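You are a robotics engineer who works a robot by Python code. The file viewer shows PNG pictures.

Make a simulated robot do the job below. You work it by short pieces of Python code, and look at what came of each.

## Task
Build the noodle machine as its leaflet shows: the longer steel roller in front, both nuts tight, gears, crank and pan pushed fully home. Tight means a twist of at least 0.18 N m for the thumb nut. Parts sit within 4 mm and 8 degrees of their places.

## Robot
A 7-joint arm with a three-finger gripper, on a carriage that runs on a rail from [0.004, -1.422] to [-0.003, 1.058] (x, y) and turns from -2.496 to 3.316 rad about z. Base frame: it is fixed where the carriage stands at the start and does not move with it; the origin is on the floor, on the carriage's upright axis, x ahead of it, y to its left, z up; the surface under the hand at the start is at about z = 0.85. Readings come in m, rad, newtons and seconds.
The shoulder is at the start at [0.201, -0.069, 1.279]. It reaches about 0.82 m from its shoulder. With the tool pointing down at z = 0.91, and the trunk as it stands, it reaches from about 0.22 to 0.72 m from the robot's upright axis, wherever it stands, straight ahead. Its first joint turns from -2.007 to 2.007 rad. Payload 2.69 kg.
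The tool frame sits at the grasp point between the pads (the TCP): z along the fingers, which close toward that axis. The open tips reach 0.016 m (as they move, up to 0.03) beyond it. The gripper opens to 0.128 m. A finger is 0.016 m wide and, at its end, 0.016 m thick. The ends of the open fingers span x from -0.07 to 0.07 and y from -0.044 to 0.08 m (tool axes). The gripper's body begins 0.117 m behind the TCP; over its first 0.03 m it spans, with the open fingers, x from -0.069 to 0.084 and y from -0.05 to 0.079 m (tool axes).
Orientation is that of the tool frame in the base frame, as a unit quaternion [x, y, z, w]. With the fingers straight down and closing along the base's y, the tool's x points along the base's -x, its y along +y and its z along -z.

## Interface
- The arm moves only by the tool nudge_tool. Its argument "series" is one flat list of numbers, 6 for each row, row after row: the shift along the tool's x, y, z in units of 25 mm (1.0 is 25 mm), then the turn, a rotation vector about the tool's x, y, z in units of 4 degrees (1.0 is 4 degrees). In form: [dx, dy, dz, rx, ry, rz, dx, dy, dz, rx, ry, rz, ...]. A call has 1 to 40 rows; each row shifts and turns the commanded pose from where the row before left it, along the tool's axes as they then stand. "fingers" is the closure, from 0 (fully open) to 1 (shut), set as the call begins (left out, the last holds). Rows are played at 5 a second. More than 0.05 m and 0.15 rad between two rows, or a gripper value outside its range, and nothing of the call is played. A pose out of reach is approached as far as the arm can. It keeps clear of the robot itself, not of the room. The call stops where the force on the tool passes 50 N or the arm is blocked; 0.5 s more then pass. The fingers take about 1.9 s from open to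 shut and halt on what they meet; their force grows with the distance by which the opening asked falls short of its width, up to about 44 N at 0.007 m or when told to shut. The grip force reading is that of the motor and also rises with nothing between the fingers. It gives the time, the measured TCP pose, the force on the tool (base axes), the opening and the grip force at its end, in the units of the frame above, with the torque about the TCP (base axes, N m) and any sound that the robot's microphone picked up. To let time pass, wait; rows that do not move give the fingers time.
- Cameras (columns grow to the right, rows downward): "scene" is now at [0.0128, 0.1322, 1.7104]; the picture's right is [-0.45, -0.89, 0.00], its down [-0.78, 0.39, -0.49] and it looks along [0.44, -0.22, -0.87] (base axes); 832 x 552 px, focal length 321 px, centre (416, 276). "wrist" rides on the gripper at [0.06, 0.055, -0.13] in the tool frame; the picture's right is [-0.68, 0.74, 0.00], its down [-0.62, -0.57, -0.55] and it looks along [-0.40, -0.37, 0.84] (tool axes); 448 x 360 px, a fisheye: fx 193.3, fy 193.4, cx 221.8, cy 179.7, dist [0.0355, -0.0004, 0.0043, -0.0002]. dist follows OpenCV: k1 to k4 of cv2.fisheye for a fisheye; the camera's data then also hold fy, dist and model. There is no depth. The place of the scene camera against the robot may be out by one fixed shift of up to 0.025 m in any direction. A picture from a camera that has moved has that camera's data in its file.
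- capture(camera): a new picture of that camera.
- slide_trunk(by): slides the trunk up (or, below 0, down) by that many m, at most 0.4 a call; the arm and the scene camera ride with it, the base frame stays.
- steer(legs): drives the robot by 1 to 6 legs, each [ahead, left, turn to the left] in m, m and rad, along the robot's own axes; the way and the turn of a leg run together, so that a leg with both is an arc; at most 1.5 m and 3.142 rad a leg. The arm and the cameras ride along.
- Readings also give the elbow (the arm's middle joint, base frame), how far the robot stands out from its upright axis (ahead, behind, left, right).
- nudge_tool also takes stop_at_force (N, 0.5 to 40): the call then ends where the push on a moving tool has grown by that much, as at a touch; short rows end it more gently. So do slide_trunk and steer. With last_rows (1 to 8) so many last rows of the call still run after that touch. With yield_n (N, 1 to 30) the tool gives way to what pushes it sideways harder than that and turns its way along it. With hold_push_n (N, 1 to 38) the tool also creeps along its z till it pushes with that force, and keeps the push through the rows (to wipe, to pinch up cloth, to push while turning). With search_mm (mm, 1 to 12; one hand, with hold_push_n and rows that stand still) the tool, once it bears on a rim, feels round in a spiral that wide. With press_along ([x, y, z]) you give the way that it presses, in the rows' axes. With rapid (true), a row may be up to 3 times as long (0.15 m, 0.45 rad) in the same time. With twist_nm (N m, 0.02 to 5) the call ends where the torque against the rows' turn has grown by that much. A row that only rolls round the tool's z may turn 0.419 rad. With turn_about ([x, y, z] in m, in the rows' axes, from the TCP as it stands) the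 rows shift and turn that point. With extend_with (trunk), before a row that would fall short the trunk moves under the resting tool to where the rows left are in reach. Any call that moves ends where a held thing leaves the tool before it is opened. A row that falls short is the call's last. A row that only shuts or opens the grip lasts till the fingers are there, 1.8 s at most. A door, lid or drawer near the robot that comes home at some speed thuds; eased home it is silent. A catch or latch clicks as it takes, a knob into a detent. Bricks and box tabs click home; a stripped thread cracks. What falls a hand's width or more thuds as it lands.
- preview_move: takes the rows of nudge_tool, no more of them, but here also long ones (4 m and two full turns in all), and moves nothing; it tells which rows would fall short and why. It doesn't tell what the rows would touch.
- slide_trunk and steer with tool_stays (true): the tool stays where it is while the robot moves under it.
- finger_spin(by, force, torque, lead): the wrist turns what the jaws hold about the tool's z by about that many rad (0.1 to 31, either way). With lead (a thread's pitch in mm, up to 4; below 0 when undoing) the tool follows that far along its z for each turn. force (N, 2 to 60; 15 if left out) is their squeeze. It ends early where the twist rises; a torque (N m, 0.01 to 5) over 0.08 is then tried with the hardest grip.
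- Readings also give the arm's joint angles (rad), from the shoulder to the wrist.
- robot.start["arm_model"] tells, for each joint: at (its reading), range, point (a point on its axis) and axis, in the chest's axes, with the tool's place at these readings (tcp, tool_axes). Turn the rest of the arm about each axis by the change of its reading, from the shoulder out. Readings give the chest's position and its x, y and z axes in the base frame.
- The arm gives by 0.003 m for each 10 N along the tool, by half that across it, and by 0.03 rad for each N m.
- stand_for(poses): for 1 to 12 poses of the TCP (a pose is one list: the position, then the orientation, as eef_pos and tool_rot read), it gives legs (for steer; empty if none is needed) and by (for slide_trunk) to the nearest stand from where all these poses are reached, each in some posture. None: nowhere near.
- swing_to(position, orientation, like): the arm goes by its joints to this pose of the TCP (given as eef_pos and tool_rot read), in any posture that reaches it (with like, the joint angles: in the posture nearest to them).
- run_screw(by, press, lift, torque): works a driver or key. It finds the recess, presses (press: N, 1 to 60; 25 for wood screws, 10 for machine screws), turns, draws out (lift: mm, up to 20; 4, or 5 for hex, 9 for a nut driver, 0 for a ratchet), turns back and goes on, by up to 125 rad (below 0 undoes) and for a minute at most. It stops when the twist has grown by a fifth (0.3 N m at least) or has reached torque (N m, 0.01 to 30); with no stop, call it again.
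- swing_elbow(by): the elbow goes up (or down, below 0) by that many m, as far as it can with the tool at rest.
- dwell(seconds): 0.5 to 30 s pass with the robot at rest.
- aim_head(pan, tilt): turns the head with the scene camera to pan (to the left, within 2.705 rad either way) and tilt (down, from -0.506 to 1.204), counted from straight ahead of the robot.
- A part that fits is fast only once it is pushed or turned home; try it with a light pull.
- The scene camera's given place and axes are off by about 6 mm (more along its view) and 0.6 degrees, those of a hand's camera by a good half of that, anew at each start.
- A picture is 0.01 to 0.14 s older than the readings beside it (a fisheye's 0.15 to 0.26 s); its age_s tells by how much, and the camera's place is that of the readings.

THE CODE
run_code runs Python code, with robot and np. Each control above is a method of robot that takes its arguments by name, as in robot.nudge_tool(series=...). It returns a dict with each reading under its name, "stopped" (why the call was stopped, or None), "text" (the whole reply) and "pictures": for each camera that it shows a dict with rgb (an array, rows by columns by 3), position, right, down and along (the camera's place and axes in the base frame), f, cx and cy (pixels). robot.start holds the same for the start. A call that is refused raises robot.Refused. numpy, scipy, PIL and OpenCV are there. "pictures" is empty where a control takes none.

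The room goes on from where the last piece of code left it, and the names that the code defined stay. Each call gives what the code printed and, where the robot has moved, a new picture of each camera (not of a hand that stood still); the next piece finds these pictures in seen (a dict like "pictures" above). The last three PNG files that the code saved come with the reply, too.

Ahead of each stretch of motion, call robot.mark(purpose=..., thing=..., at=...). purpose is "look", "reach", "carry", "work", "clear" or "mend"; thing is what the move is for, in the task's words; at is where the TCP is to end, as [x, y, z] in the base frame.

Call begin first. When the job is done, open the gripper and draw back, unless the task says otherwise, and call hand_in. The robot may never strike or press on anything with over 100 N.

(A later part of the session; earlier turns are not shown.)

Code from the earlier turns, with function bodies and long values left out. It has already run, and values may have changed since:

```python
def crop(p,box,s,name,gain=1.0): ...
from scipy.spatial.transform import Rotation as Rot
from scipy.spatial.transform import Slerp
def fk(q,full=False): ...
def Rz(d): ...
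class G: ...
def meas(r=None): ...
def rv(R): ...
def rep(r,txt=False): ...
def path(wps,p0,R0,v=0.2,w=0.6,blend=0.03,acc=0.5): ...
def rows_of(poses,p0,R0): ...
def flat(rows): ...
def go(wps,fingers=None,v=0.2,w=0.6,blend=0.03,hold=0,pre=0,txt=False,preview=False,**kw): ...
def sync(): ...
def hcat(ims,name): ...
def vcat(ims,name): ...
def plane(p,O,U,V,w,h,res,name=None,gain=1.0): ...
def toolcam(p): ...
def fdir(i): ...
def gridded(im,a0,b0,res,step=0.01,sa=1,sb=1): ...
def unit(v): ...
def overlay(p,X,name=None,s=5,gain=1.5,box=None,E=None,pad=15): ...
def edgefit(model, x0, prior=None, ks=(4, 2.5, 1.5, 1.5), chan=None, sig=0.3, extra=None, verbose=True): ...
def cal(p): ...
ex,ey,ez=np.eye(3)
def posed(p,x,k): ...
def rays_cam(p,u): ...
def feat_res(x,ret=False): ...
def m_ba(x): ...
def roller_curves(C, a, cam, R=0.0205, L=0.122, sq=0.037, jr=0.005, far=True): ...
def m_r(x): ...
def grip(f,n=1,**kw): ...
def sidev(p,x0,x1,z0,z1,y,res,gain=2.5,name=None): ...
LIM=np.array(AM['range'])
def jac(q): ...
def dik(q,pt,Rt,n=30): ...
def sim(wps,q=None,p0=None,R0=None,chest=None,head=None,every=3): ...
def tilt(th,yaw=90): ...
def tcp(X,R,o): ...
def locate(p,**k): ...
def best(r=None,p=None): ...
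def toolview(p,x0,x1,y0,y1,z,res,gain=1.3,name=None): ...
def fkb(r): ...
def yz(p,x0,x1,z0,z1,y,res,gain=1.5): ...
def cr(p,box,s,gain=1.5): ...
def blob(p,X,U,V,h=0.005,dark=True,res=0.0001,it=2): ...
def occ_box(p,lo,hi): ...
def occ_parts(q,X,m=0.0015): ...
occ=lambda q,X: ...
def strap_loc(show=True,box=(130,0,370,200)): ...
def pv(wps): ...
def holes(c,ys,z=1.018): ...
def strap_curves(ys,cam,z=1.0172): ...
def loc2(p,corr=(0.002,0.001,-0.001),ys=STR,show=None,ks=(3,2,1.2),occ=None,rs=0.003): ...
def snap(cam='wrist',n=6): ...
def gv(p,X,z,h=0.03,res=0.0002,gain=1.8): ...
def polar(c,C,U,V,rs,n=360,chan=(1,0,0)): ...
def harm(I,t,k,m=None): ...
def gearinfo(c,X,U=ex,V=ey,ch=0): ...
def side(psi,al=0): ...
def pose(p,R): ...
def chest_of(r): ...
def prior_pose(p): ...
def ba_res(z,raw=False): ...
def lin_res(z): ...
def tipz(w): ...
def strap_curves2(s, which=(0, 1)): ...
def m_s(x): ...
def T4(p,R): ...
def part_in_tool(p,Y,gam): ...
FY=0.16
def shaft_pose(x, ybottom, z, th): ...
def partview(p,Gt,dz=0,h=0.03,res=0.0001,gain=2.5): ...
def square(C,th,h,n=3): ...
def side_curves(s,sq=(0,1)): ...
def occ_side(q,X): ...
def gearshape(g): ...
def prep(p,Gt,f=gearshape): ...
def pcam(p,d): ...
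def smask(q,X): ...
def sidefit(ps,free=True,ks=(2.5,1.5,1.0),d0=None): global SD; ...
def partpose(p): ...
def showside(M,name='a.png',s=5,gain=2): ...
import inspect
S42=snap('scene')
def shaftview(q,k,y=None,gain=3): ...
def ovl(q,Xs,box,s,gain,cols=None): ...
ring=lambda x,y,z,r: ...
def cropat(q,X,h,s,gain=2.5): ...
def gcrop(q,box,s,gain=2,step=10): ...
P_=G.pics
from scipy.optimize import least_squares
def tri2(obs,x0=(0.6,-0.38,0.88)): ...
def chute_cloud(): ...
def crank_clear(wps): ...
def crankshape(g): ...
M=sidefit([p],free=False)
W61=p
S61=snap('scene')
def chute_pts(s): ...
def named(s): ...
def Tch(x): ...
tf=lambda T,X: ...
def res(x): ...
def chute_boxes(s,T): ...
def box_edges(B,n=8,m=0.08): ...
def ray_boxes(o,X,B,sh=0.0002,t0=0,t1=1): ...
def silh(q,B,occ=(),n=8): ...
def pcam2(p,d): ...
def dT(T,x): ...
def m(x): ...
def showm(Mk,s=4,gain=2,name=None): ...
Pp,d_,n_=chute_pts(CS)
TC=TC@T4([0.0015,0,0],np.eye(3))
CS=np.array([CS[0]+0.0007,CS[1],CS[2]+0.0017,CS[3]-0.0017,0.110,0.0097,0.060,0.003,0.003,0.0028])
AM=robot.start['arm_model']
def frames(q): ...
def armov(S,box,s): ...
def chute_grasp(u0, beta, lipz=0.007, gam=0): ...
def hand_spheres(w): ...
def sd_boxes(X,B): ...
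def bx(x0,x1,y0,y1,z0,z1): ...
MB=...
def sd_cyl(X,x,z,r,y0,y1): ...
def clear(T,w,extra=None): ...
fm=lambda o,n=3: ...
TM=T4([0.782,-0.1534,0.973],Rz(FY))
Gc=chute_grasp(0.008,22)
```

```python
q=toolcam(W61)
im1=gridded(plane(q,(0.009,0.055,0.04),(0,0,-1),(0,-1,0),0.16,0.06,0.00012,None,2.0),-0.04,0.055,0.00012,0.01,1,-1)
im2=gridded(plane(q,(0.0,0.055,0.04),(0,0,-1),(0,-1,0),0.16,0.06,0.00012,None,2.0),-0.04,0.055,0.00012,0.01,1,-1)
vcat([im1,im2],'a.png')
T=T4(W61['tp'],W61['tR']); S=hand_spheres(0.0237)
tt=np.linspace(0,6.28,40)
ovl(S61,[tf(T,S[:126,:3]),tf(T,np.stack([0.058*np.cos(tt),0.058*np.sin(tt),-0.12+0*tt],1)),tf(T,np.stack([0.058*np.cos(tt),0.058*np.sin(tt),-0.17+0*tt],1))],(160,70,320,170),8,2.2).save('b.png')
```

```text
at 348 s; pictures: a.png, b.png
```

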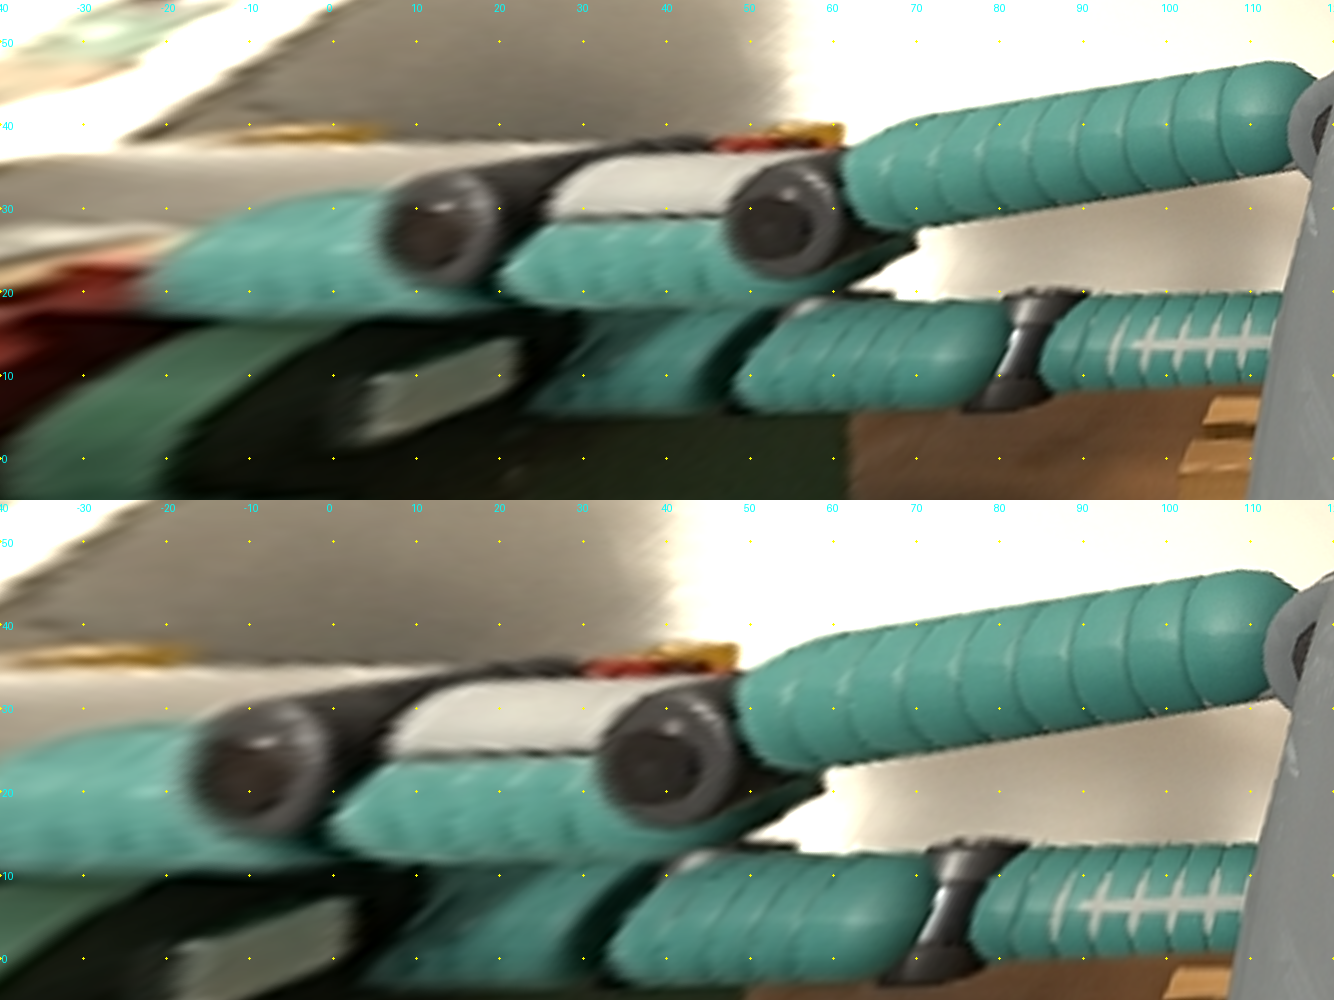

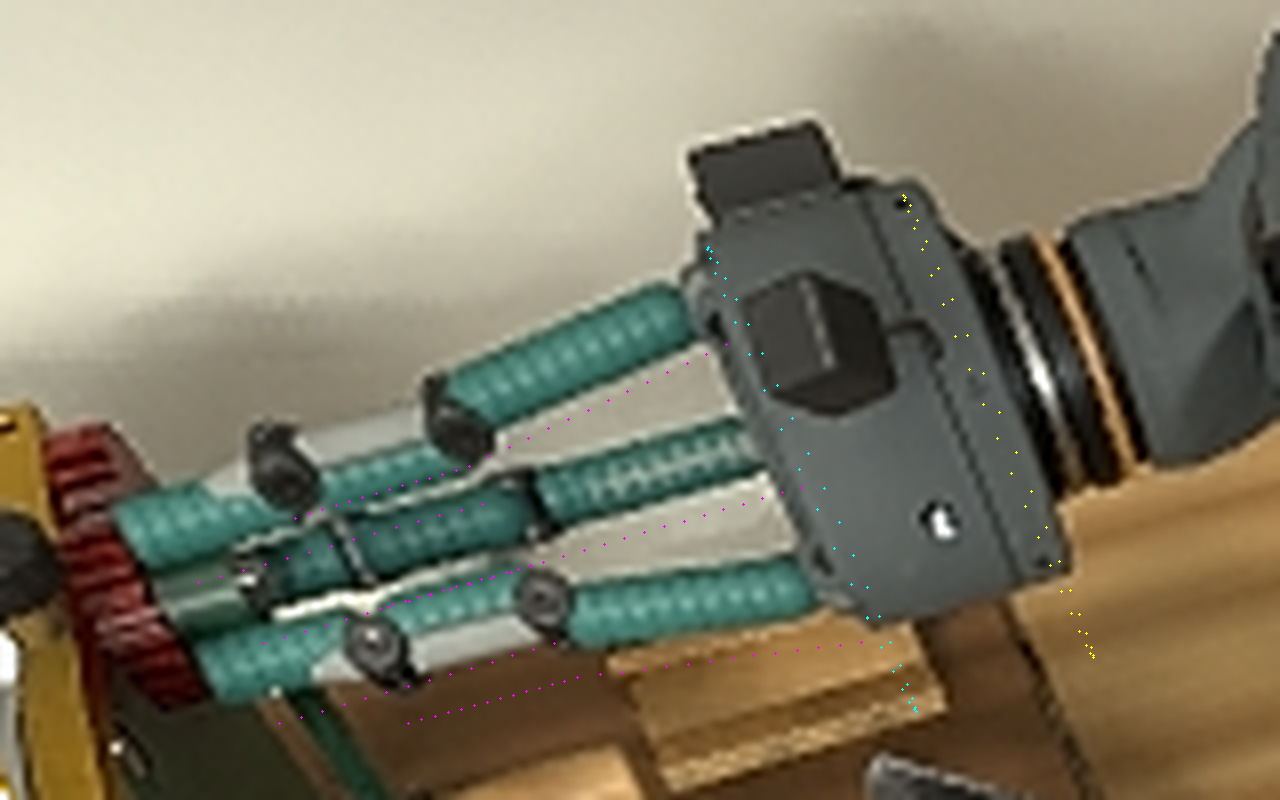

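```python
def hand_spheres(w):
    S=[]; zc=tipz(w); Z=np.array([0,0,1.])
    for i in range(3):
        d=fdir(i); e=np.cross(Z,d)
        for A,B,r in [(d*(w/2+.008)+Z*zc,d*(w/2+.008)+Z*(zc-.068),.008),(d*(w/2+.016)+Z*(zc-.0365),d*(w/2+.016)+Z*(zc-.078),.0075),(d*(w/2+.018)+Z*(zc-.078),d*.040+Z*-.115,.009)]:
            for t in np.linspace(0,1,14): S.append([*(A+(B-A)*t),r])
        for z in (zc-.0365,zc-.078):
            for sg in (-1,1):
                for a in np.arange(0,6.28,0.52): S.append([*(d*(w/2+.016+0.006*np.cos(a))+Z*(z+0.006*np.sin(a))+e*sg*0.008),0.0012])
    for z in (-0.125,-0.145,-0.165):
        for a in np.arange(0,6.28,0.26): S.append([0.045*np.cos(a),0.045*np.sin(a),z,0.008])
    S+=[[0.064,0.059,-0.14,0.026],[0,0.062,-0.135,0.024],[0,0,-0.2,0.036],[0,0,-0.23,0.036]]
    return np.array(S)
for u0 in (-0.004,0,0.004,0.008):
    for beta in (18,22,26):
        Gc=chute_grasp(u0,beta); print(u0,beta,'pick',fm(clear(TC@Gc,0.038,chute_boxes(CS,TC)),2),'place',fm(clear(TM@Gc,0.032)))
Gc=chute_grasp(0.002,21)
PR=lambda T,dz=0,dw=(0,0,0): (T[:3,3]+T[:3,2]*dz+np.array(dw),T[:3,:3])
TP=TC@Gc; sl=Slerp([0,1],Rot.from_matrix([G.cR,TP[:3,:3]]))
wF=[(G.cp+[0,-0.05,0.002],G.cR),([0.56,-0.375,0.99],sl(0.65).as_matrix()),PR(TP,-0.065,(0,0,0.02)),PR(TP,-0.042)]
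pv(wF); q=sim(wF,every=2)
def wrist_info(q):
    F=frames(q); print('elbow',(F[3][0]+G.chest).round(3),'wrist c',(F[5][0]+G.chest).round(3),'forearm',F[4][1].round(2),'ax6',F[5][1].round(2))
wrist_info(q)
```

```text
-0.004 18 pick [('chute', 2.5), ('table', 10.0)] place [('wallR', 2.2), ('gear', 8.2), ('xbar', 10.9)]
-0.004 22 pick [('chute', 3.6), ('table', 10.9)] place [('wallR', 0.8), ('gear', 4.9), ('xbar', 10.4)]
-0.004 26 pick [('chute', 3.9), ('table', 11.4)] place [('wallR', -0.4), ('gear', 1.6), ('xbar', 10.0)]
0 18 pick [('chute', 3.9), ('table', 7.7)] place [('wallR', 6.2), ('gear', 12.0), ('xbar', 12.7)]
0 22 pick [('chute', 3.9), ('table', 8.5)] place [('wallR', 4.8), ('gear', 8.6), ('xbar', 12.2)]
0 26 pick [('chute', 3.9), ('table', 9.1)] place [('wallR', 2.9), ('gear', 5.3), ('xbar', 11.8)]
0.004 18 pick [('chute', 3.9), ('table', 5.4)] place [('wallR', 10.2), ('xbar', 14.4), ('gear', 15.2)]
0.004 22 pick [('chute', 3.9), ('table', 6.2)] place [('wallR', 8.5), ('gear', 11.4), ('xbar', 13.9)]
0.004 26 pick [('chute', 3.9), ('table', 6.7)] place [('wallR', 6.3), ('gear', 7.7), ('xbar', 13.5)]
0.008 18 pick [('table', 3.1), ('chute', 3.9)] place [('wallR', 14.2), ('xbar', 16.2), ('gear', 18.4)]
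0.008 22 pick [('table', 3.9), ('chute', 3.9)] place [('wallR', 12.0), ('gear', 14.6), ('xbar', 15.7)]
0.008 26 pick [('chute', 3.9), ('table', 4.4)] place [('wallR', 9.6), ('gear', 10.8), ('xbar', 15.3)]
would fall short: row 3, 4 (row 3: joint 4, 5 at its end (1 is at the shoulder); short by 0.042 m and 0.419 rad; another posture of the arm reaches the last pose; with extend_with the robot looks for a place from which the rows are in reach)
0 [ 0.704 -0.287  1.001] [-0.04  0.09  1.16  1.05  0.91  1.95 -1.27] 0.0000
2 [ 0.697 -0.33   1.002] [ 0.01  0.11  1.12  1.22  0.89  2.02 -1.39] 0.0000
4 [ 0.677 -0.337  1.   ] [-0.01  0.15  1.04  1.64  1.02  2.08 -1.64] 0.0000
6 [ 0.657 -0.343  0.998] [-0.03  0.17  1.03  1.96  1.07  2.26 -1.92] 0.0001
8 [ 0.636 -0.35   0.997] [-0.08  0.18  1.07  2.23  0.93  2.65 -2.33] 0.0000
10 [ 0.616 -0.357  0.995] [-0.69  1.02  1.12  2.25  0.7   2.86 -2.42] 0.0003
12 [ 0.596 -0.363  0.993] [-1.23  1.56  1.12  2.19  0.95  2.86 -2.14] 0.0001
14 [ 0.575 -0.37   0.991] [-1.57  1.76  1.09  2.22  1.33  2.86 -1.9 ] 0.0001
16 [ 0.556 -0.375  0.986] [-1.7   1.71  1.03  2.33  1.75  2.86 -1.67] 0.0001
18 [ 0.54  -0.373  0.969] [-1.59  1.36  1.    2.49  2.22  2.86 -1.38] 0.0001
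20 [ 0.525 -0.372  0.952] [-1.49  0.99  0.92  2.57  2.86  2.36 -0.71] 0.0852
22 [ 0.509 -0.37   0.935] [-1.8   1.08  0.74  2.57  2.86  1.93 -0.41] 0.3278
24 [ 0.514 -0.377  0.908] [-1.89  1.12  0.72  2.57  2.86  1.78 -0.29] 0.3949
25 [ 0.52  -0.38   0.901] [-1.84  1.1   0.76  2.57  2.86  1.79 -0.27] 0.3807
elbow [ 0.185 -0.256  1.214] wrist c [ 0.18  -0.261  0.979] forearm [-0.13 -0.12 -0.98] ax6 [ 0.67 -0.52 -0.53]
at 348 s; pictures: scene, wrist
```

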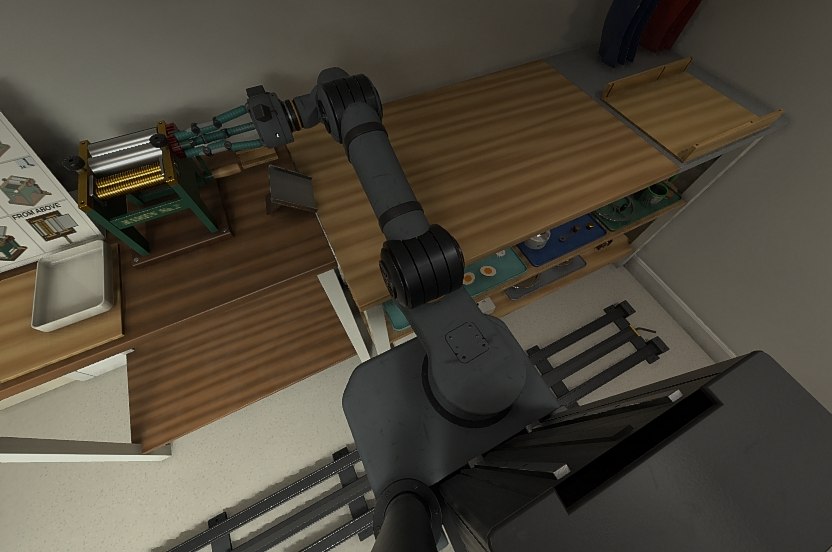

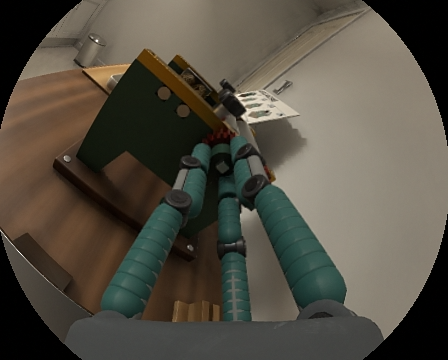

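```python
q0=np.array(G.r['joint angles']); mid=LIM.mean(1); half=(LIM[:,1]-LIM[:,0])/2
def ikm(T,chest,qs):
    pt=T[:3,3]-chest; Rt=T[:3,:3]
    def f(q):
        p,R=fk(q); return np.concatenate([300*(p-pt),100*rv(R@Rt.T),((q-mid)/half)**4])
    s=least_squares(f,np.clip(qs,LIM[:,0]+.01,LIM[:,1]-.01),bounds=(LIM[:,0],LIM[:,1]),max_nfev=60)
    return s.x,np.linalg.norm(s.fun[:6])/300
TPre=TP@T4([0,0,-0.05],np.eye(3)); TPl=TM@Gc; TPu=T4([0,0,0.04],np.eye(3))@TPl
for cy in (-0.55,-0.4,-0.3,-0.2,-0.1,0.0,0.1):
    for cz in (1.03,1.13):
        ch=np.array([0.0015,cy,cz]); o=[]
        for T,qs in ((TPre,[-1.2,1.3,0.9,2.2,-0.7,-1.5,1.2]),(TPre,[-1.2,1.3,0.9,2.2,1.5,1.5,-2]),(TPl,q0)):
            q,e=ikm(T,ch,qs); o.append('%s %.3f'%(q.round(2),e))
        print(cy,cz,*o,sep=' | ')
```

```text
-0.55 | 1.03 | [-0.61  2.36  2.71  2.57 -0.88 -2.13  1.83] 0.116 | [-1.55  1.25  1.07  2.57  2.86  2.38 -0.52] 0.083 | [-0.11 -0.02  1.1   1.16  1.52  1.59 -0.62] 0.000
-0.55 | 1.13 | [-0.59  2.36  2.71  2.48 -0.71 -2.2   1.99] 0.078 | [-1.43  1.08  1.37  2.44  2.86  2.5  -0.47] 0.072 | [ 0.04 -0.21  1.37  0.99  1.57  1.61 -0.75] 0.000
-0.4 | 1.03 | [-0.24  2.22  2.71  2.57 -0.9  -2.02  1.75] 0.085 | [-1.58  1.64  0.87  2.57  2.86  2.02 -0.49] 0.007 | [ 0.67 -0.72  1.24  0.83  1.43  1.58 -0.41] 0.000
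-0.4 | 1.13 | [-0.23  2.25  2.71  2.57 -0.71 -2.1   1.8 ] 0.008 | [-1.48  1.51  1.29  2.4   2.72  2.36 -0.58] 0.000 | [ 0.59 -0.61  1.48  0.74  1.41  1.67 -0.59] 0.000
-0.3 | 1.03 | [ 0.39  1.66  2.71  2.57 -0.91 -1.94  1.71] 0.085 | [-1.54  2.02  0.84  2.48  2.54  1.88 -0.54] 0.000 | [ 0.7  -0.56  1.29  0.7   1.24  1.77 -0.38] 0.000
-0.3 | 1.13 | [ 0.39  1.7   2.71  2.57 -0.73 -2.01  1.75] 0.008 | [-1.41  1.93  1.26  2.34  2.26  2.31 -0.8 ] 0.000 | [ 0.55 -0.36  1.52  0.64  1.18  1.87 -0.58] 0.000
-0.2 | 1.03 | [ 0.88  1.65  2.71  2.57 -0.87 -1.42  1.42] 0.085 | [-1.21  2.11  0.84  2.4   2.18  1.76 -0.52] 0.000 | [ 0.42 -0.    1.47  0.3   1.01  2.07 -0.27] 0.003
-0.2 | 1.13 | [ 0.86  1.69  2.71  2.57 -0.69 -1.5   1.39] 0.008 | [-1.03  1.99  1.25  2.3   1.92  2.14 -0.86] 0.000 | [ 0.41 -0.    1.67  0.28  0.99  2.08 -0.45] 0.013
-0.1 | 1.03 | [ 1.06  2.16  2.71  2.57 -0.43 -0.82  0.81] 0.085 | [-0.74  1.97  0.85  2.3   1.91  1.64 -0.43] 0.000 | [ 0.54 -0.    1.48  0.27  0.95  2.16 -0.29] 0.038
-0.1 | 1.13 | [ 1.02  2.24  2.71  2.57 -0.24 -0.96  0.74] 0.008 | [-0.56  1.82  1.23  2.22  1.76  1.94 -0.78] 0.000 | [ 0.55 -0.    1.66  0.27  0.91  2.16 -0.46] 0.047
0.0 | 1.03 | [ 0.48  1.24  1.33  2.57 -0.64 -2.04  3.  ] 0.131 | [-0.31  1.69  0.87  2.16  1.77  1.55 -0.3 ] 0.000 | [ 0.66 -0.    1.48  0.27  0.91  2.21 -0.3 ] 0.082
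0.0 | 1.13 | [ 0.54  1.12  1.44  2.57 -0.49 -2.09  3.  ] 0.102 | [-0.16  1.54  1.22  2.08  1.72  1.77 -0.6 ] 0.000 | [ 0.66 -0.    1.64  0.27  0.86  2.21 -0.46] 0.090
0.1 | 1.03 | [ 0.7   0.99  1.2   2.57 -0.56 -1.98  3.  ] 0.173 | [ 0.07  1.35  0.92  1.97  1.73  1.45 -0.13] 0.000 | [ 0.77 -0.    1.48  0.27  0.91  2.22 -0.29] 0.132
0.1 | 1.13 | [ 0.71  0.93  1.33  2.49 -0.48 -1.97  3.  ] 0.155 | [ 0.16  1.24  1.24  1.86  1.73  1.6  -0.37] 0.000 | [ 0.77 -0.    1.62  0.27  0.85  2.22 -0.44] 0.140
at 348 s; pictures: none, as the robot has not moved
```

```python
def dense(wps,p0,R0,n):
    ps=path(wps,p0,R0,v=0.2,w=0.6); k=np.unique(np.round(np.linspace(0,len(ps)-1,n+1)).astype(int))[1:]; return [ps[i] for i in k]
def pvt(ps): return robot.preview_move(series=flat(rows_of([(np.array(a,float),R) for a,R in ps],G.cp,G.cR)))['text']
sl=Slerp([0,1],Rot.from_matrix([G.cR,TP[:3,:3]]))
I1=(np.array([0.645,-0.35,1.0]),sl(0.25).as_matrix())
w1=[(G.cp+[0,-0.05,0.002],G.cR),I1]
w2=[([0.545,-0.37,0.985],sl(0.8).as_matrix()),PR(TP,-0.055,(0,0,0.025)),PR(TP,-0.042),PR(TP)]
sl2=Slerp([0,1],Rot.from_matrix([TP[:3,:3],TPl[:3,:3]]))
w3=[PR(TP,0,(0,0,0.08)),([0.66,-0.36,1.10],sl2(0.6).as_matrix()),PR(TPl,0,(0,-0.05,0.07)),PR(TPl,0,(0,0,0.04)),PR(TPl),PR(TPl,-0.05)]
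d2=dense(w2,*I1,14); d3=dense(w3[:-2],*PR(TP),16)+w3[-2:]
for cy in (-0.33,-0.30,-0.27,-0.24,-0.21):
  for dz in (0,0.05):
    D=np.array([0,-(cy+0.557),-dz])
    ps=w1+[(I1[0]+D*k/4,I1[1]) for k in (1,2,3,4)]+[(np.array(a)+D,R) for a,R in d2+d3]
    print(cy,dz,len(ps),pvt(ps)[:230])
```

```text
-0.33 0 38 every row is in reach
-0.33 0.05 38 every row is in reach
-0.3 0 38 every row is in reach
-0.3 0.05 38 every row is in reach
-0.27 0 38 every row is in reach
-0.27 0.05 38 every row is in reach
-0.24 0 38 every row is in reach
-0.24 0.05 38 every row is in reach
-0.21 0 38 would fall short: row 38 (row 38: the arm is stretched; short by 0.01 m and 0.0 rad; no clear posture reaches the last pose from here; it does with the tool turned by [0.209, -0.052, -0.157] rad about the base axes; with extend_wi
-0.21 0.05 38 would fall short: row 38 (row 38: the arm can't take that pose from this posture; short by 0.05 m and 0.0 rad; no clear posture reaches the last pose from here; it does with the tool turned by [0.209, -0.052, -0.157] rad about the
at 348 s; pictures: scene, wrist
```

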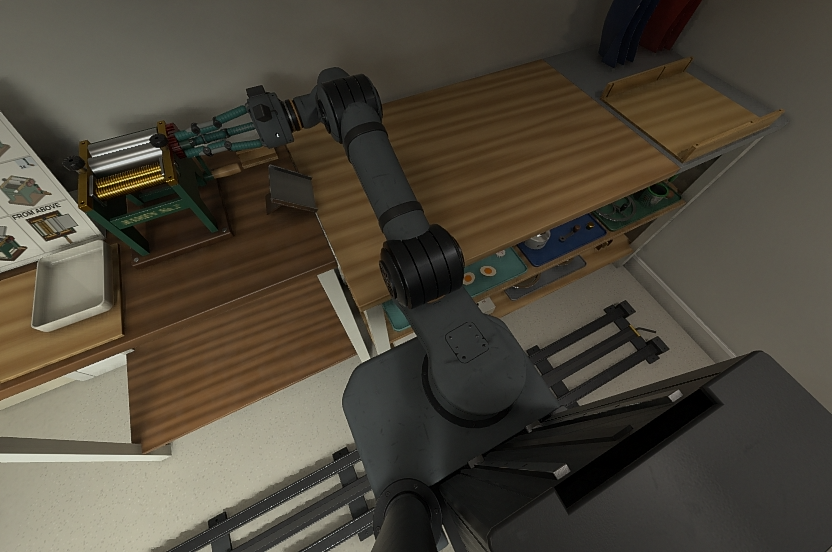

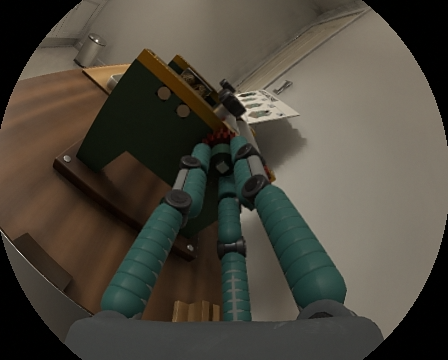

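```python
for p_,R_ in path(w1,G.cp,G.cR)[1:]: print(p_.round(3),fm(clear(T4(p_,R_),0.038,chute_boxes(CS,TC)),2))
robot.mark(purpose='clear',thing='crank',at=[float(v) for v in I1[0]])
grip(1-0.038/0.128)
go(w1,hold=2,blend=0.015)
p=snap(); prep(p,None); W62=p; SD[16]=np.pi/2; SD[17]=-0.267; SD[21]=-0.250
hcat([cropat(p,[0.72,-0.25,0.98],60,7,2.5)],'a.png')
S62=snap('scene'); crop(S62,(100,100,280,210),6,'c.png',1.6)
```

```text
[ 0.704 -0.313  1.002] [('crank', 14.8), ('gear', 33.9)]
[ 0.698 -0.33   1.002] [('crank', 30.3), ('handle', 47.4)]
[ 0.687 -0.334  1.002] [('crank', 34.8), ('handle', 45.4)]
[ 0.676 -0.338  1.001] [('crank', 39.8), ('chute', 44.2)]
[ 0.666 -0.342  1.001] [('chute', 36.6), ('crank', 44.9)]
[ 0.655 -0.346  1.   ] [('chute', 35.0), ('handle', 48.4)]
[ 0.648 -0.349  1.   ] [('chute', 37.2), ('table', 47.8)]
[ 0.645 -0.35   1.   ] [('chute', 38.6), ('table', 45.7)]
t=348.5 pos [ 0.7032 -0.2779  1.0005] fk [ 0.7032 -0.2784  1.0004] cmd [ 0.7045 -0.2776  1.0005] dR [0.2  0.15 0.28] F [-0.2, 1.1, -0.3] T [-0.02, 0.03, 0.02] w 0.0375 ff 0.1 stop None
   extra {'mean force': [1.01, 0.32, -1.25], "joints allow a turn about the tool's z of": [4.189, -1.745]}
t=350.9 pos [ 0.6441 -0.3492  1.0016] fk [ 0.643  -0.3493  1.0011] cmd [ 0.645 -0.35   1.   ] dR [-0.22  0.12 -0.03] F [0.7, 0.2, -0.1] T [0.02, -0.04, -0.01] w 0.0375 ff 0.1 stop None
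   extra {'mean force': [-0.25, 0.02, 0.09], "joints allow a turn about the tool's z of": [5.061, -1.047]}
pic 89 wrist 8
pic 90 scene 8
at 351 s; pictures: scene, wrist, a.png, c.png
```

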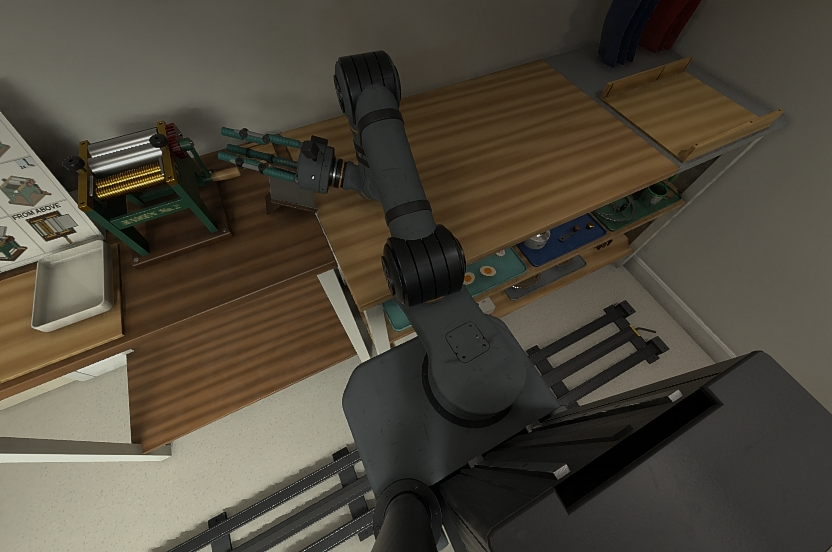

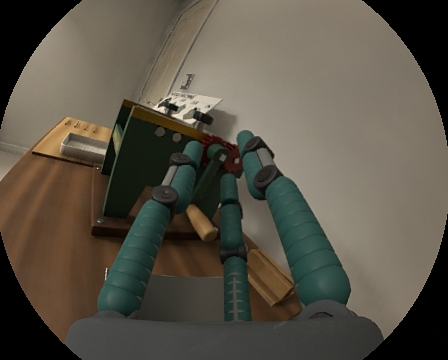

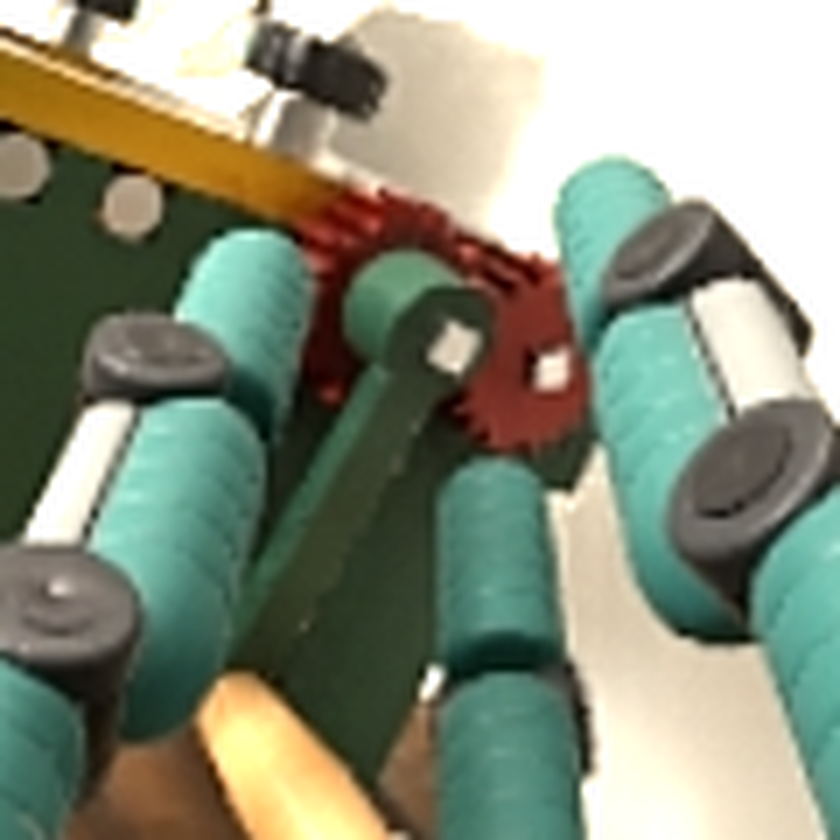

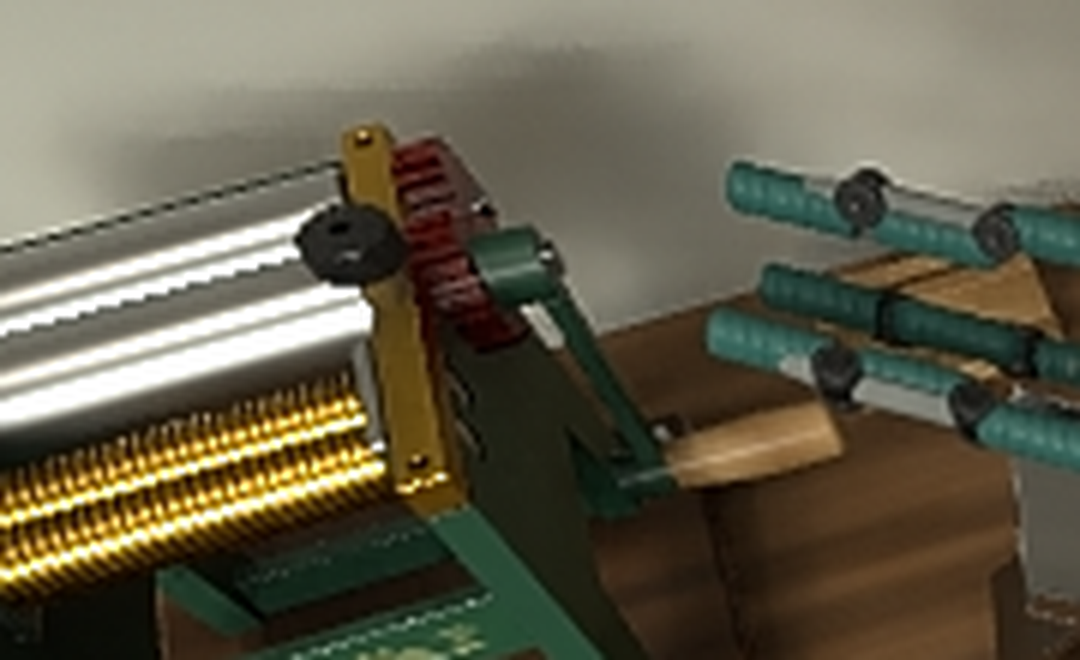

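```python
robot.mark(purpose='reach',thing='chute',at=[float(v) for v in TP[:3,3]])
r=robot.steer(legs=[[0,0.267,0]],tool_stays=True); print(r['text'])
ch_old=G.chest.copy(); G.chest=np.array(r['chest position']); rep(r); G.cp,G.cR=best()
p=snap(); prep(p,None); W63=p
M=sidefit([W62,W63],free=False); print(W62['tp'],W63['tp'],fkb(r)[0],meas()[0])
hcat([showside(M[k],None,4) for k in (0,1)],'a.png')
print(pvt(dense(w2,G.cp,G.cR,16)+d3)); q=sim(w2); wrist_info(q)
```

```text
time: 356.8
eef_pos: [0.6432, -0.3544, 1.0001]
tool_rot: [0.249, 0.538, 0.804, 0.043]
ft_force: [0.2, 0.0, 0.4]
torque: [-0.03, 0.0, -0.01]
gripper_width: 0.0375
finger_force: 0.1
joint angles: [0.403, 0.248, 1.129, 1.635, 0.578, 2.464, -1.749]
elbow: [0.4237, -0.5162, 1.1217]
trunk travel left (down, up): [-0.647, 0.343]
robot x, y, heading: [0.0004, -0.2905, -0.002]
stands out: [0.684, 0.219, 1.56, 1.341]
chest position: [0.0007, -0.2922, 1.0304]
chest axes: [[1.0, 0.0012, 0.0], [-0.0012, 1.0, -0.0003], [0.0, 0.0003, 1.0]]
head pan, tilt: [-0.464, 1.054]
t=356.8 pos [ 0.6432 -0.3544  1.0001] fk [ 0.6434 -0.3553  1.0012] cmd [ 0.645 -0.35   1.   ] dR [-0.3   0.02 -0.37] F [0.2, 0.0, 0.4] T [-0.03, 0.0, -0.01] w 0.0375 ff 0.1 stop None
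pic 91 wrist 7
n [49, 50] med|r| [0.18, 0.21]
 d [ 1.  -0.2  0.1 -0.1 -0.1 -0.5]
 d [ 0.9  1.5  0.2  0.  -0.5 -0.1]
[ 0.6436 -0.3495  1.001 ] [ 0.6437 -0.3534  1.0006] [ 0.6434 -0.3553  1.0012] [ 0.6432 -0.3544  1.0001]
every row is in reach
0 [ 0.641 -0.355  1.001] [ 0.4   0.25  1.12  1.68  0.59  2.46 -1.77] 0.0000
3 [ 0.619 -0.359  0.997] [ 0.37  0.33  1.1   2.1   0.62  2.56 -2.02] 0.0000
6 [ 0.594 -0.363  0.993] [ 0.22  0.57  1.15  2.47  0.42  2.86 -2.43] 0.0000
9 [ 0.569 -0.366  0.989] [-0.32  1.36  1.1   2.57  0.61  2.74 -2.12] 0.0143
12 [ 0.544 -0.37   0.982] [-0.98  1.91  0.89  2.57  1.38  2.46 -1.34] 0.0086
15 [ 0.519 -0.373  0.944] [-1.38  2.01  0.78  2.57  2.22  2.04 -0.72] 0.0032
18 [ 0.548 -0.394  0.895] [-1.33  1.88  0.88  2.41  2.49  1.83 -0.52] 0.0000
19 [ 0.557 -0.399  0.893] [-1.3   1.86  0.88  2.39  2.5   1.81 -0.51] 0.0000
elbow [ 0.31  -0.269  1.185] wrist c [ 0.313 -0.272  0.949] forearm [-0.11  0.07 -0.99] ax6 [ 0.02 -0.83 -0.56]
at 357 s; pictures: scene, wrist, a.png
```

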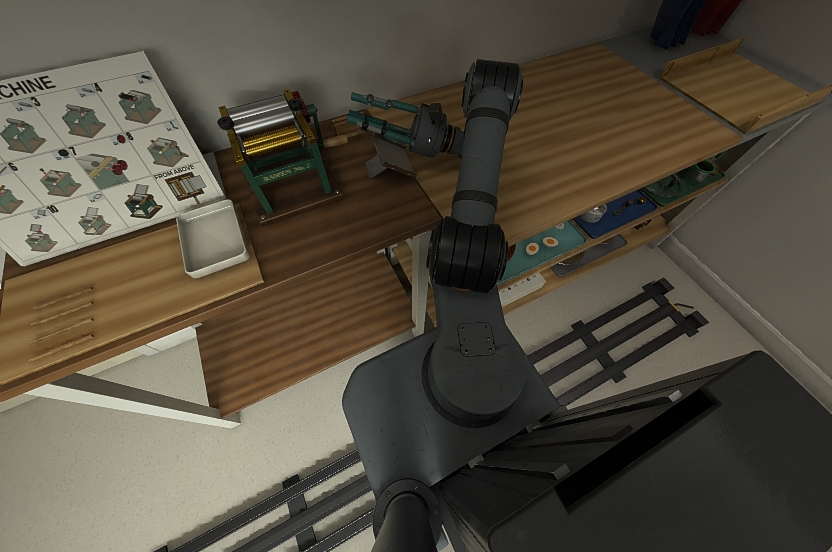

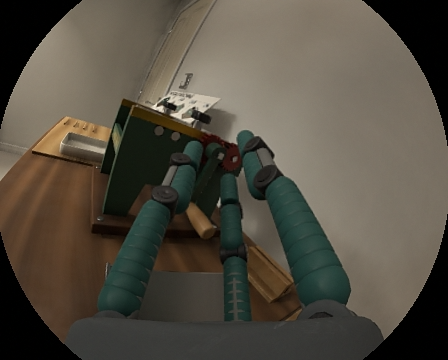

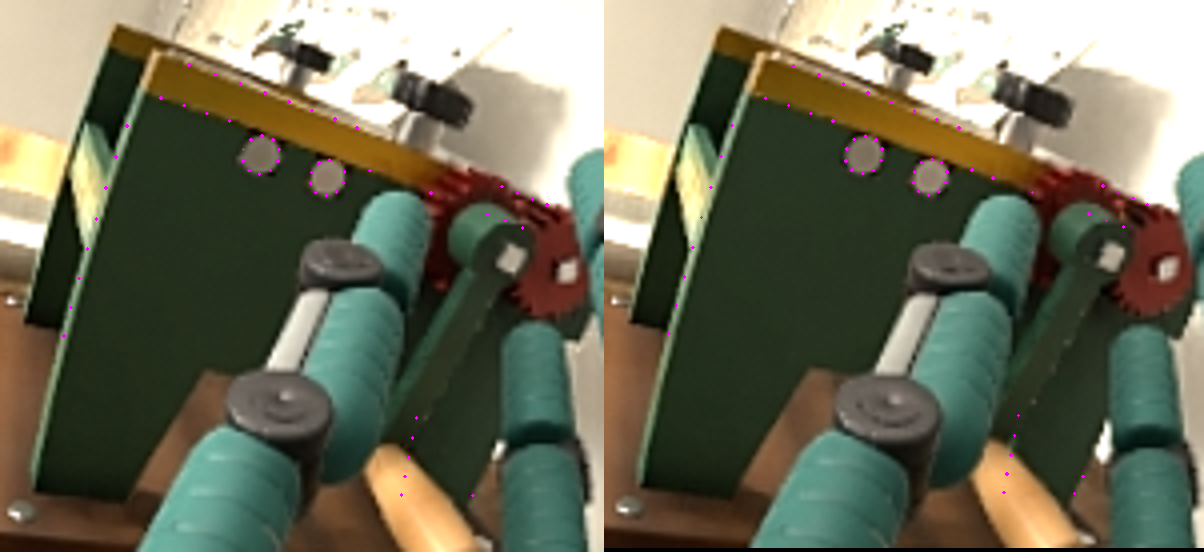

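```python
G.chest=np.array([0.0008,-0.2907,1.0298]); G.cp,G.cR=W63['tp'].copy(),W63['tR'].copy()
def simq(wps,q=None,p0=None,R0=None):
    q=np.array(G.r['joint angles'] if q is None else q); Q=[];E=[]
    ps=path(wps,G.cp if p0 is None else p0,G.cR if R0 is None else R0)
    for p_,R_ in ps:
        q,e=dik(q,p_-G.chest,R_); Q.append(q);E.append(e)
    Q=np.array(Q); return Q,max(E),np.minimum(Q-LIM[:,0],LIM[:,1]-Q).min(0),ps
def pitch(R,a):
    ax=unit(np.cross(ez,R[:,2])); return Rot.from_rotvec(ax*np.radians(a)).as_matrix()@R
sl=Slerp([0,1],Rot.from_matrix([G.cR,TP[:3,:3]])); CB=chute_boxes(CS,TC)
for xm,pt_,fr in ((0.60,0,0.7),(0.60,12,0.7),(0.62,12,0.6),(0.60,22,0.6),(0.62,20,0.55)):
    w2=[([xm,-0.36,0.995],pitch(sl(fr).as_matrix(),pt_)),(PR(TP,-0.05,(0,0,0.045))[0],pitch(TP[:3,:3],pt_*0.3)),PR(TP,-0.042)]
    Q,e,mg,ps=simq(w2); print(xm,pt_,fr,'err %.4f'%e,mg.round(2),np.abs(np.diff(Q,axis=0)).max().round(2),len(Q),min((fm(clear(T4(*a),0.038,CB),1)[0] for a in ps),key=lambda t:t[1]))
```

```text
0.6 0 0.7 err 0.0211 [0.51 0.37 0.99 0.   0.36 0.   0.69] 0.3 20 ('chute', 9.5)
0.6 12 0.7 err 0.0212 [0.46 0.34 0.89 0.   0.3  0.21 0.94] 0.37 20 ('chute', 9.5)
0.62 12 0.6 err 0.0188 [0.46 0.34 0.91 0.   0.3  0.28 1.04] 0.35 20 ('chute', 7.9)
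0.6 22 0.6 err 0.0115 [0.44 0.32 0.82 0.   0.25 0.41 1.24] 0.37 21 ('chute', 8.2)
0.62 20 0.55 err 0.0154 [0.44 0.32 0.85 0.   0.26 0.41 1.25] 0.33 21 ('chute', 5.9)
at 357 s; pictures: none, as the robot has not moved
```

```python
w2=[([0.61,-0.36,1.0],pitch(sl(0.65).as_matrix(),15)),(PR(TP,-0.052,(0,0,0.045))[0],pitch(TP[:3,:3],5)),PR(TP,-0.040,(0,0,0.003))]
Q,e,mg,ps=simq(w2); print(min((fm(clear(T4(*a),0.038,CB),1)[0] for a in ps),key=lambda t:t[1]))
t_=pvt(path(w2,G.cp,G.cR,0.17,0.5)+[PR(TP)]); print(t_)
assert 'every row is in reach' in t_
go(w2,v=0.17,w=0.5,hold=2,txt=True)
p=snap(); W64=p; prep(p,None)
def chutefit(ps,T0,sig=(0.004,0.04),ks=(3,1.5,1.0),occ=()):
    def m(x): 
        B=chute_boxes(CS,dT(T0,x)); return [silh(cal(q),B,occ) for q in ps]
    x,sd=edgefit(m,[0]*6,[sig[0]]*3+[sig[1]]*3,ks=ks); print('d',(x[:3]*1000).round(1),np.degrees(x[3:]).round(2),'sd',(sd[:3]*1000).round(1),np.degrees(sd[3:]).round(2)); return dT(T0,x),m(x)
M0=silh(cal(p),CB); T1,M=chutefit([p],TC,(0.002,0.005)); hcat([showm(M0,5),showm(M[0],5)],'a.png')
```

```text
('chute', 10.0)
every row is in reach
t=362.2 pos [ 0.5218 -0.3828  0.9024] fk [ 0.5212 -0.3833  0.9084] cmd [ 0.5219 -0.3808  0.9039] dR [ 0.17  0.23 -0.24] F [-0.3, -0.1, 0.4] T [-0.04, 0.02, 0.03] w 0.0375 ff 0.2 stop None
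time: 362.2
eef_pos: [0.5218, -0.3828, 0.9024]
tool_rot: [0.748, -0.211, 0.616, 0.131]
ft_force: [-0.3, -0.1, 0.4]
mean force: [0.19, 0.21, -0.39]
torque: [-0.04, 0.02, 0.03]
gripper_width: 0.0375
finger_force: 0.2
joint angles: [-1.508, 2.037, 0.81, 2.442, 2.55, 1.772, -0.489]
elbow: [0.2702, -0.2518, 1.2]
joints allow a turn about the tool's z of: [3.491, -2.443]
trunk travel left (down, up): [-0.647, 0.343]
robot x, y, heading: [0.0004, -0.2906, -0.002]
stands out: [0.562, 0.218, 1.56, 1.341]
chest position: [-0.0006, -0.2912, 1.0241]
chest axes: [[1.0, 0.0012, 0.0002], [-0.0012, 1.0, 0.0], [-0.0002, 0.0, 1.0]]
head pan, tilt: [-0.464, 1.054]
pic 92 wrist 7
n [32] med|r| [0.33]
d [ 0.9 -2.2  1.8] [-0.03 -0.11  0.7 ] sd [0.9 0.2 0.4] [0.19 0.2  0.17]
at 362 s; pictures: scene, wrist, a.png
```

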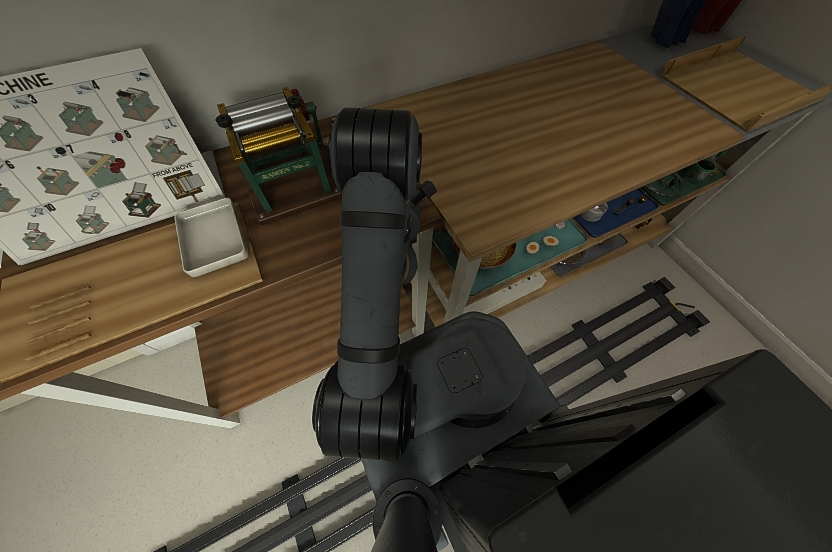

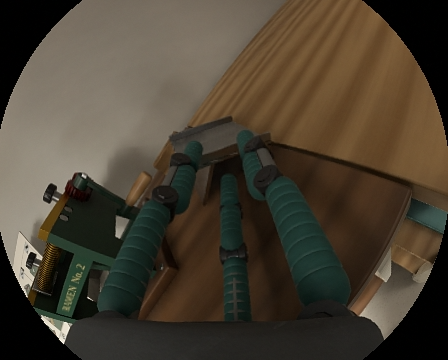

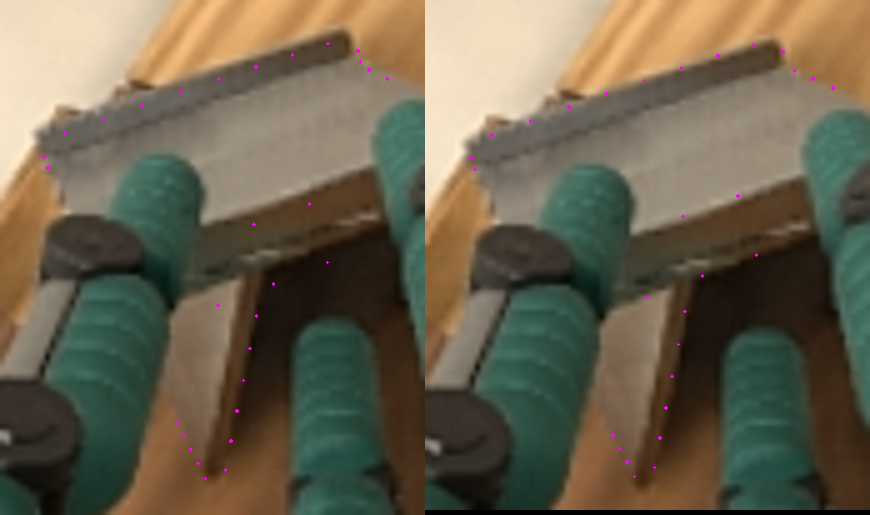

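```python
_rep0=rep
def rep(r,txt=False):
    if abs(r['chest position'][2]-G.chest[2])>0.0025: G.chest[2]=r['chest position'][2]; print('chest z ->',G.chest[2])
    return _rep0(r,txt)
rep(G.r)
p=snap(n=12); W64=p; prep(p,None); print(p['tp'])
M0=silh(cal(p),CB,n=16); T1,M=chutefit([p],TC,(0.002,0.005),ks=(2,1.2,1)); hcat([showm(M0,6,2.5),showm(silh(cal(p),chute_boxes(CS,T1),n=16),6,2.5)],'a.png')
```

```text
chest z -> 1.0241
t=362.2 pos [ 0.5218 -0.3828  0.9024] fk [ 0.5212 -0.3833  0.9027] cmd [ 0.5219 -0.3808  0.9039] dR [ 0.17  0.23 -0.24] F [-0.3, -0.1, 0.4] T [-0.04, 0.02, 0.03] w 0.0375 ff 0.2 stop None
   extra {'mean force': [0.19, 0.21, -0.39], "joints allow a turn about the tool's z of": [3.491, -2.443]}
pic 93 wrist 9
[ 0.5212 -0.383   0.9026]
n [31] med|r| [0.29]
d [ 0.8 -2.3 -1. ] [ 0.08 -0.27  0.68] sd [0.9 0.2 0.4] [0.2  0.2  0.17]
at 362 s; pictures: a.png
```

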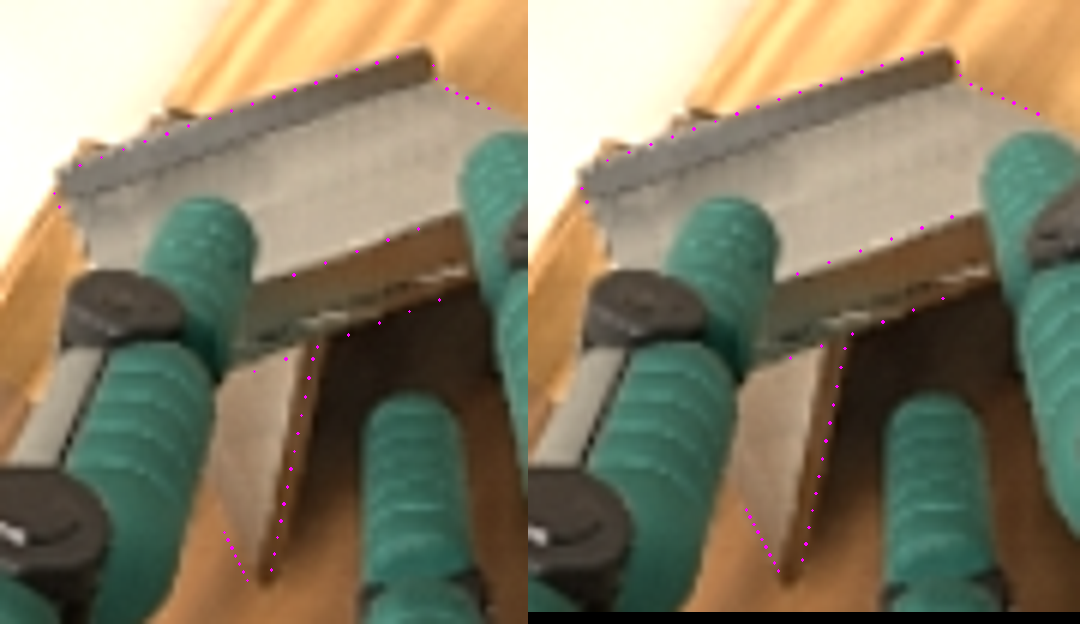

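```python
G.cp,G.cR=W64['tp'].copy(),W64['tR'].copy()
TP1=T1@Gc; print(TP1[:3,3], fm(clear(TP1,0.0375,chute_boxes(CS,T1))))
r=go([PR(TP1,-0.028,(0,0,0.001)),PR(TP1,0,(0,0,0.0006))],v=0.06,blend=0.005,hold=2)
p=snap(n=10); W65=p; prep(p,None); print(p['tp'])
T2,M=chutefit([p],T1,(0.002,0.005),ks=(2,1.2,1)); hcat([showm(silh(cal(p),chute_boxes(CS,T2),n=16),6,2.5)],'a.png')
print(np.linalg.inv(T2@Gc)@T4(p['tp'],p['tR']))
```

```text
[ 0.558  -0.4021  0.8914] [('chute', 3.8), ('table', 6.0), ('base', 110.7)]
t=363.7 pos [ 0.5576 -0.4012  0.8949] fk [ 0.558  -0.4007  0.8943] cmd [ 0.558  -0.4021  0.892 ] dR [-0.22 -0.15  0.17] F [0.3, 0.3, 0.0] T [-0.03, -0.03, -0.01] w 0.0375 ff 0.0 stop None
   extra {'mean force': [-0.07, 0.11, -0.05], "joints allow a turn about the tool's z of": [3.665, -2.618]}
pic 94 wrist 10
[ 0.5575 -0.4006  0.8946]
n [22] med|r| [0.16]
d [-0.7  1.6  0.5] [-0.15 -0.33  0.17] sd [0.9 0.2 0.4] [0.2  0.19 0.16]
[[ 1.      0.0028 -0.0028  0.003 ]
 [-0.0028  1.     -0.001  -0.0003]
 [ 0.0028  0.001   1.     -0.0003]
 [ 0.      0.      0.      1.    ]]
at 364 s; pictures: scene, wrist, a.png
```

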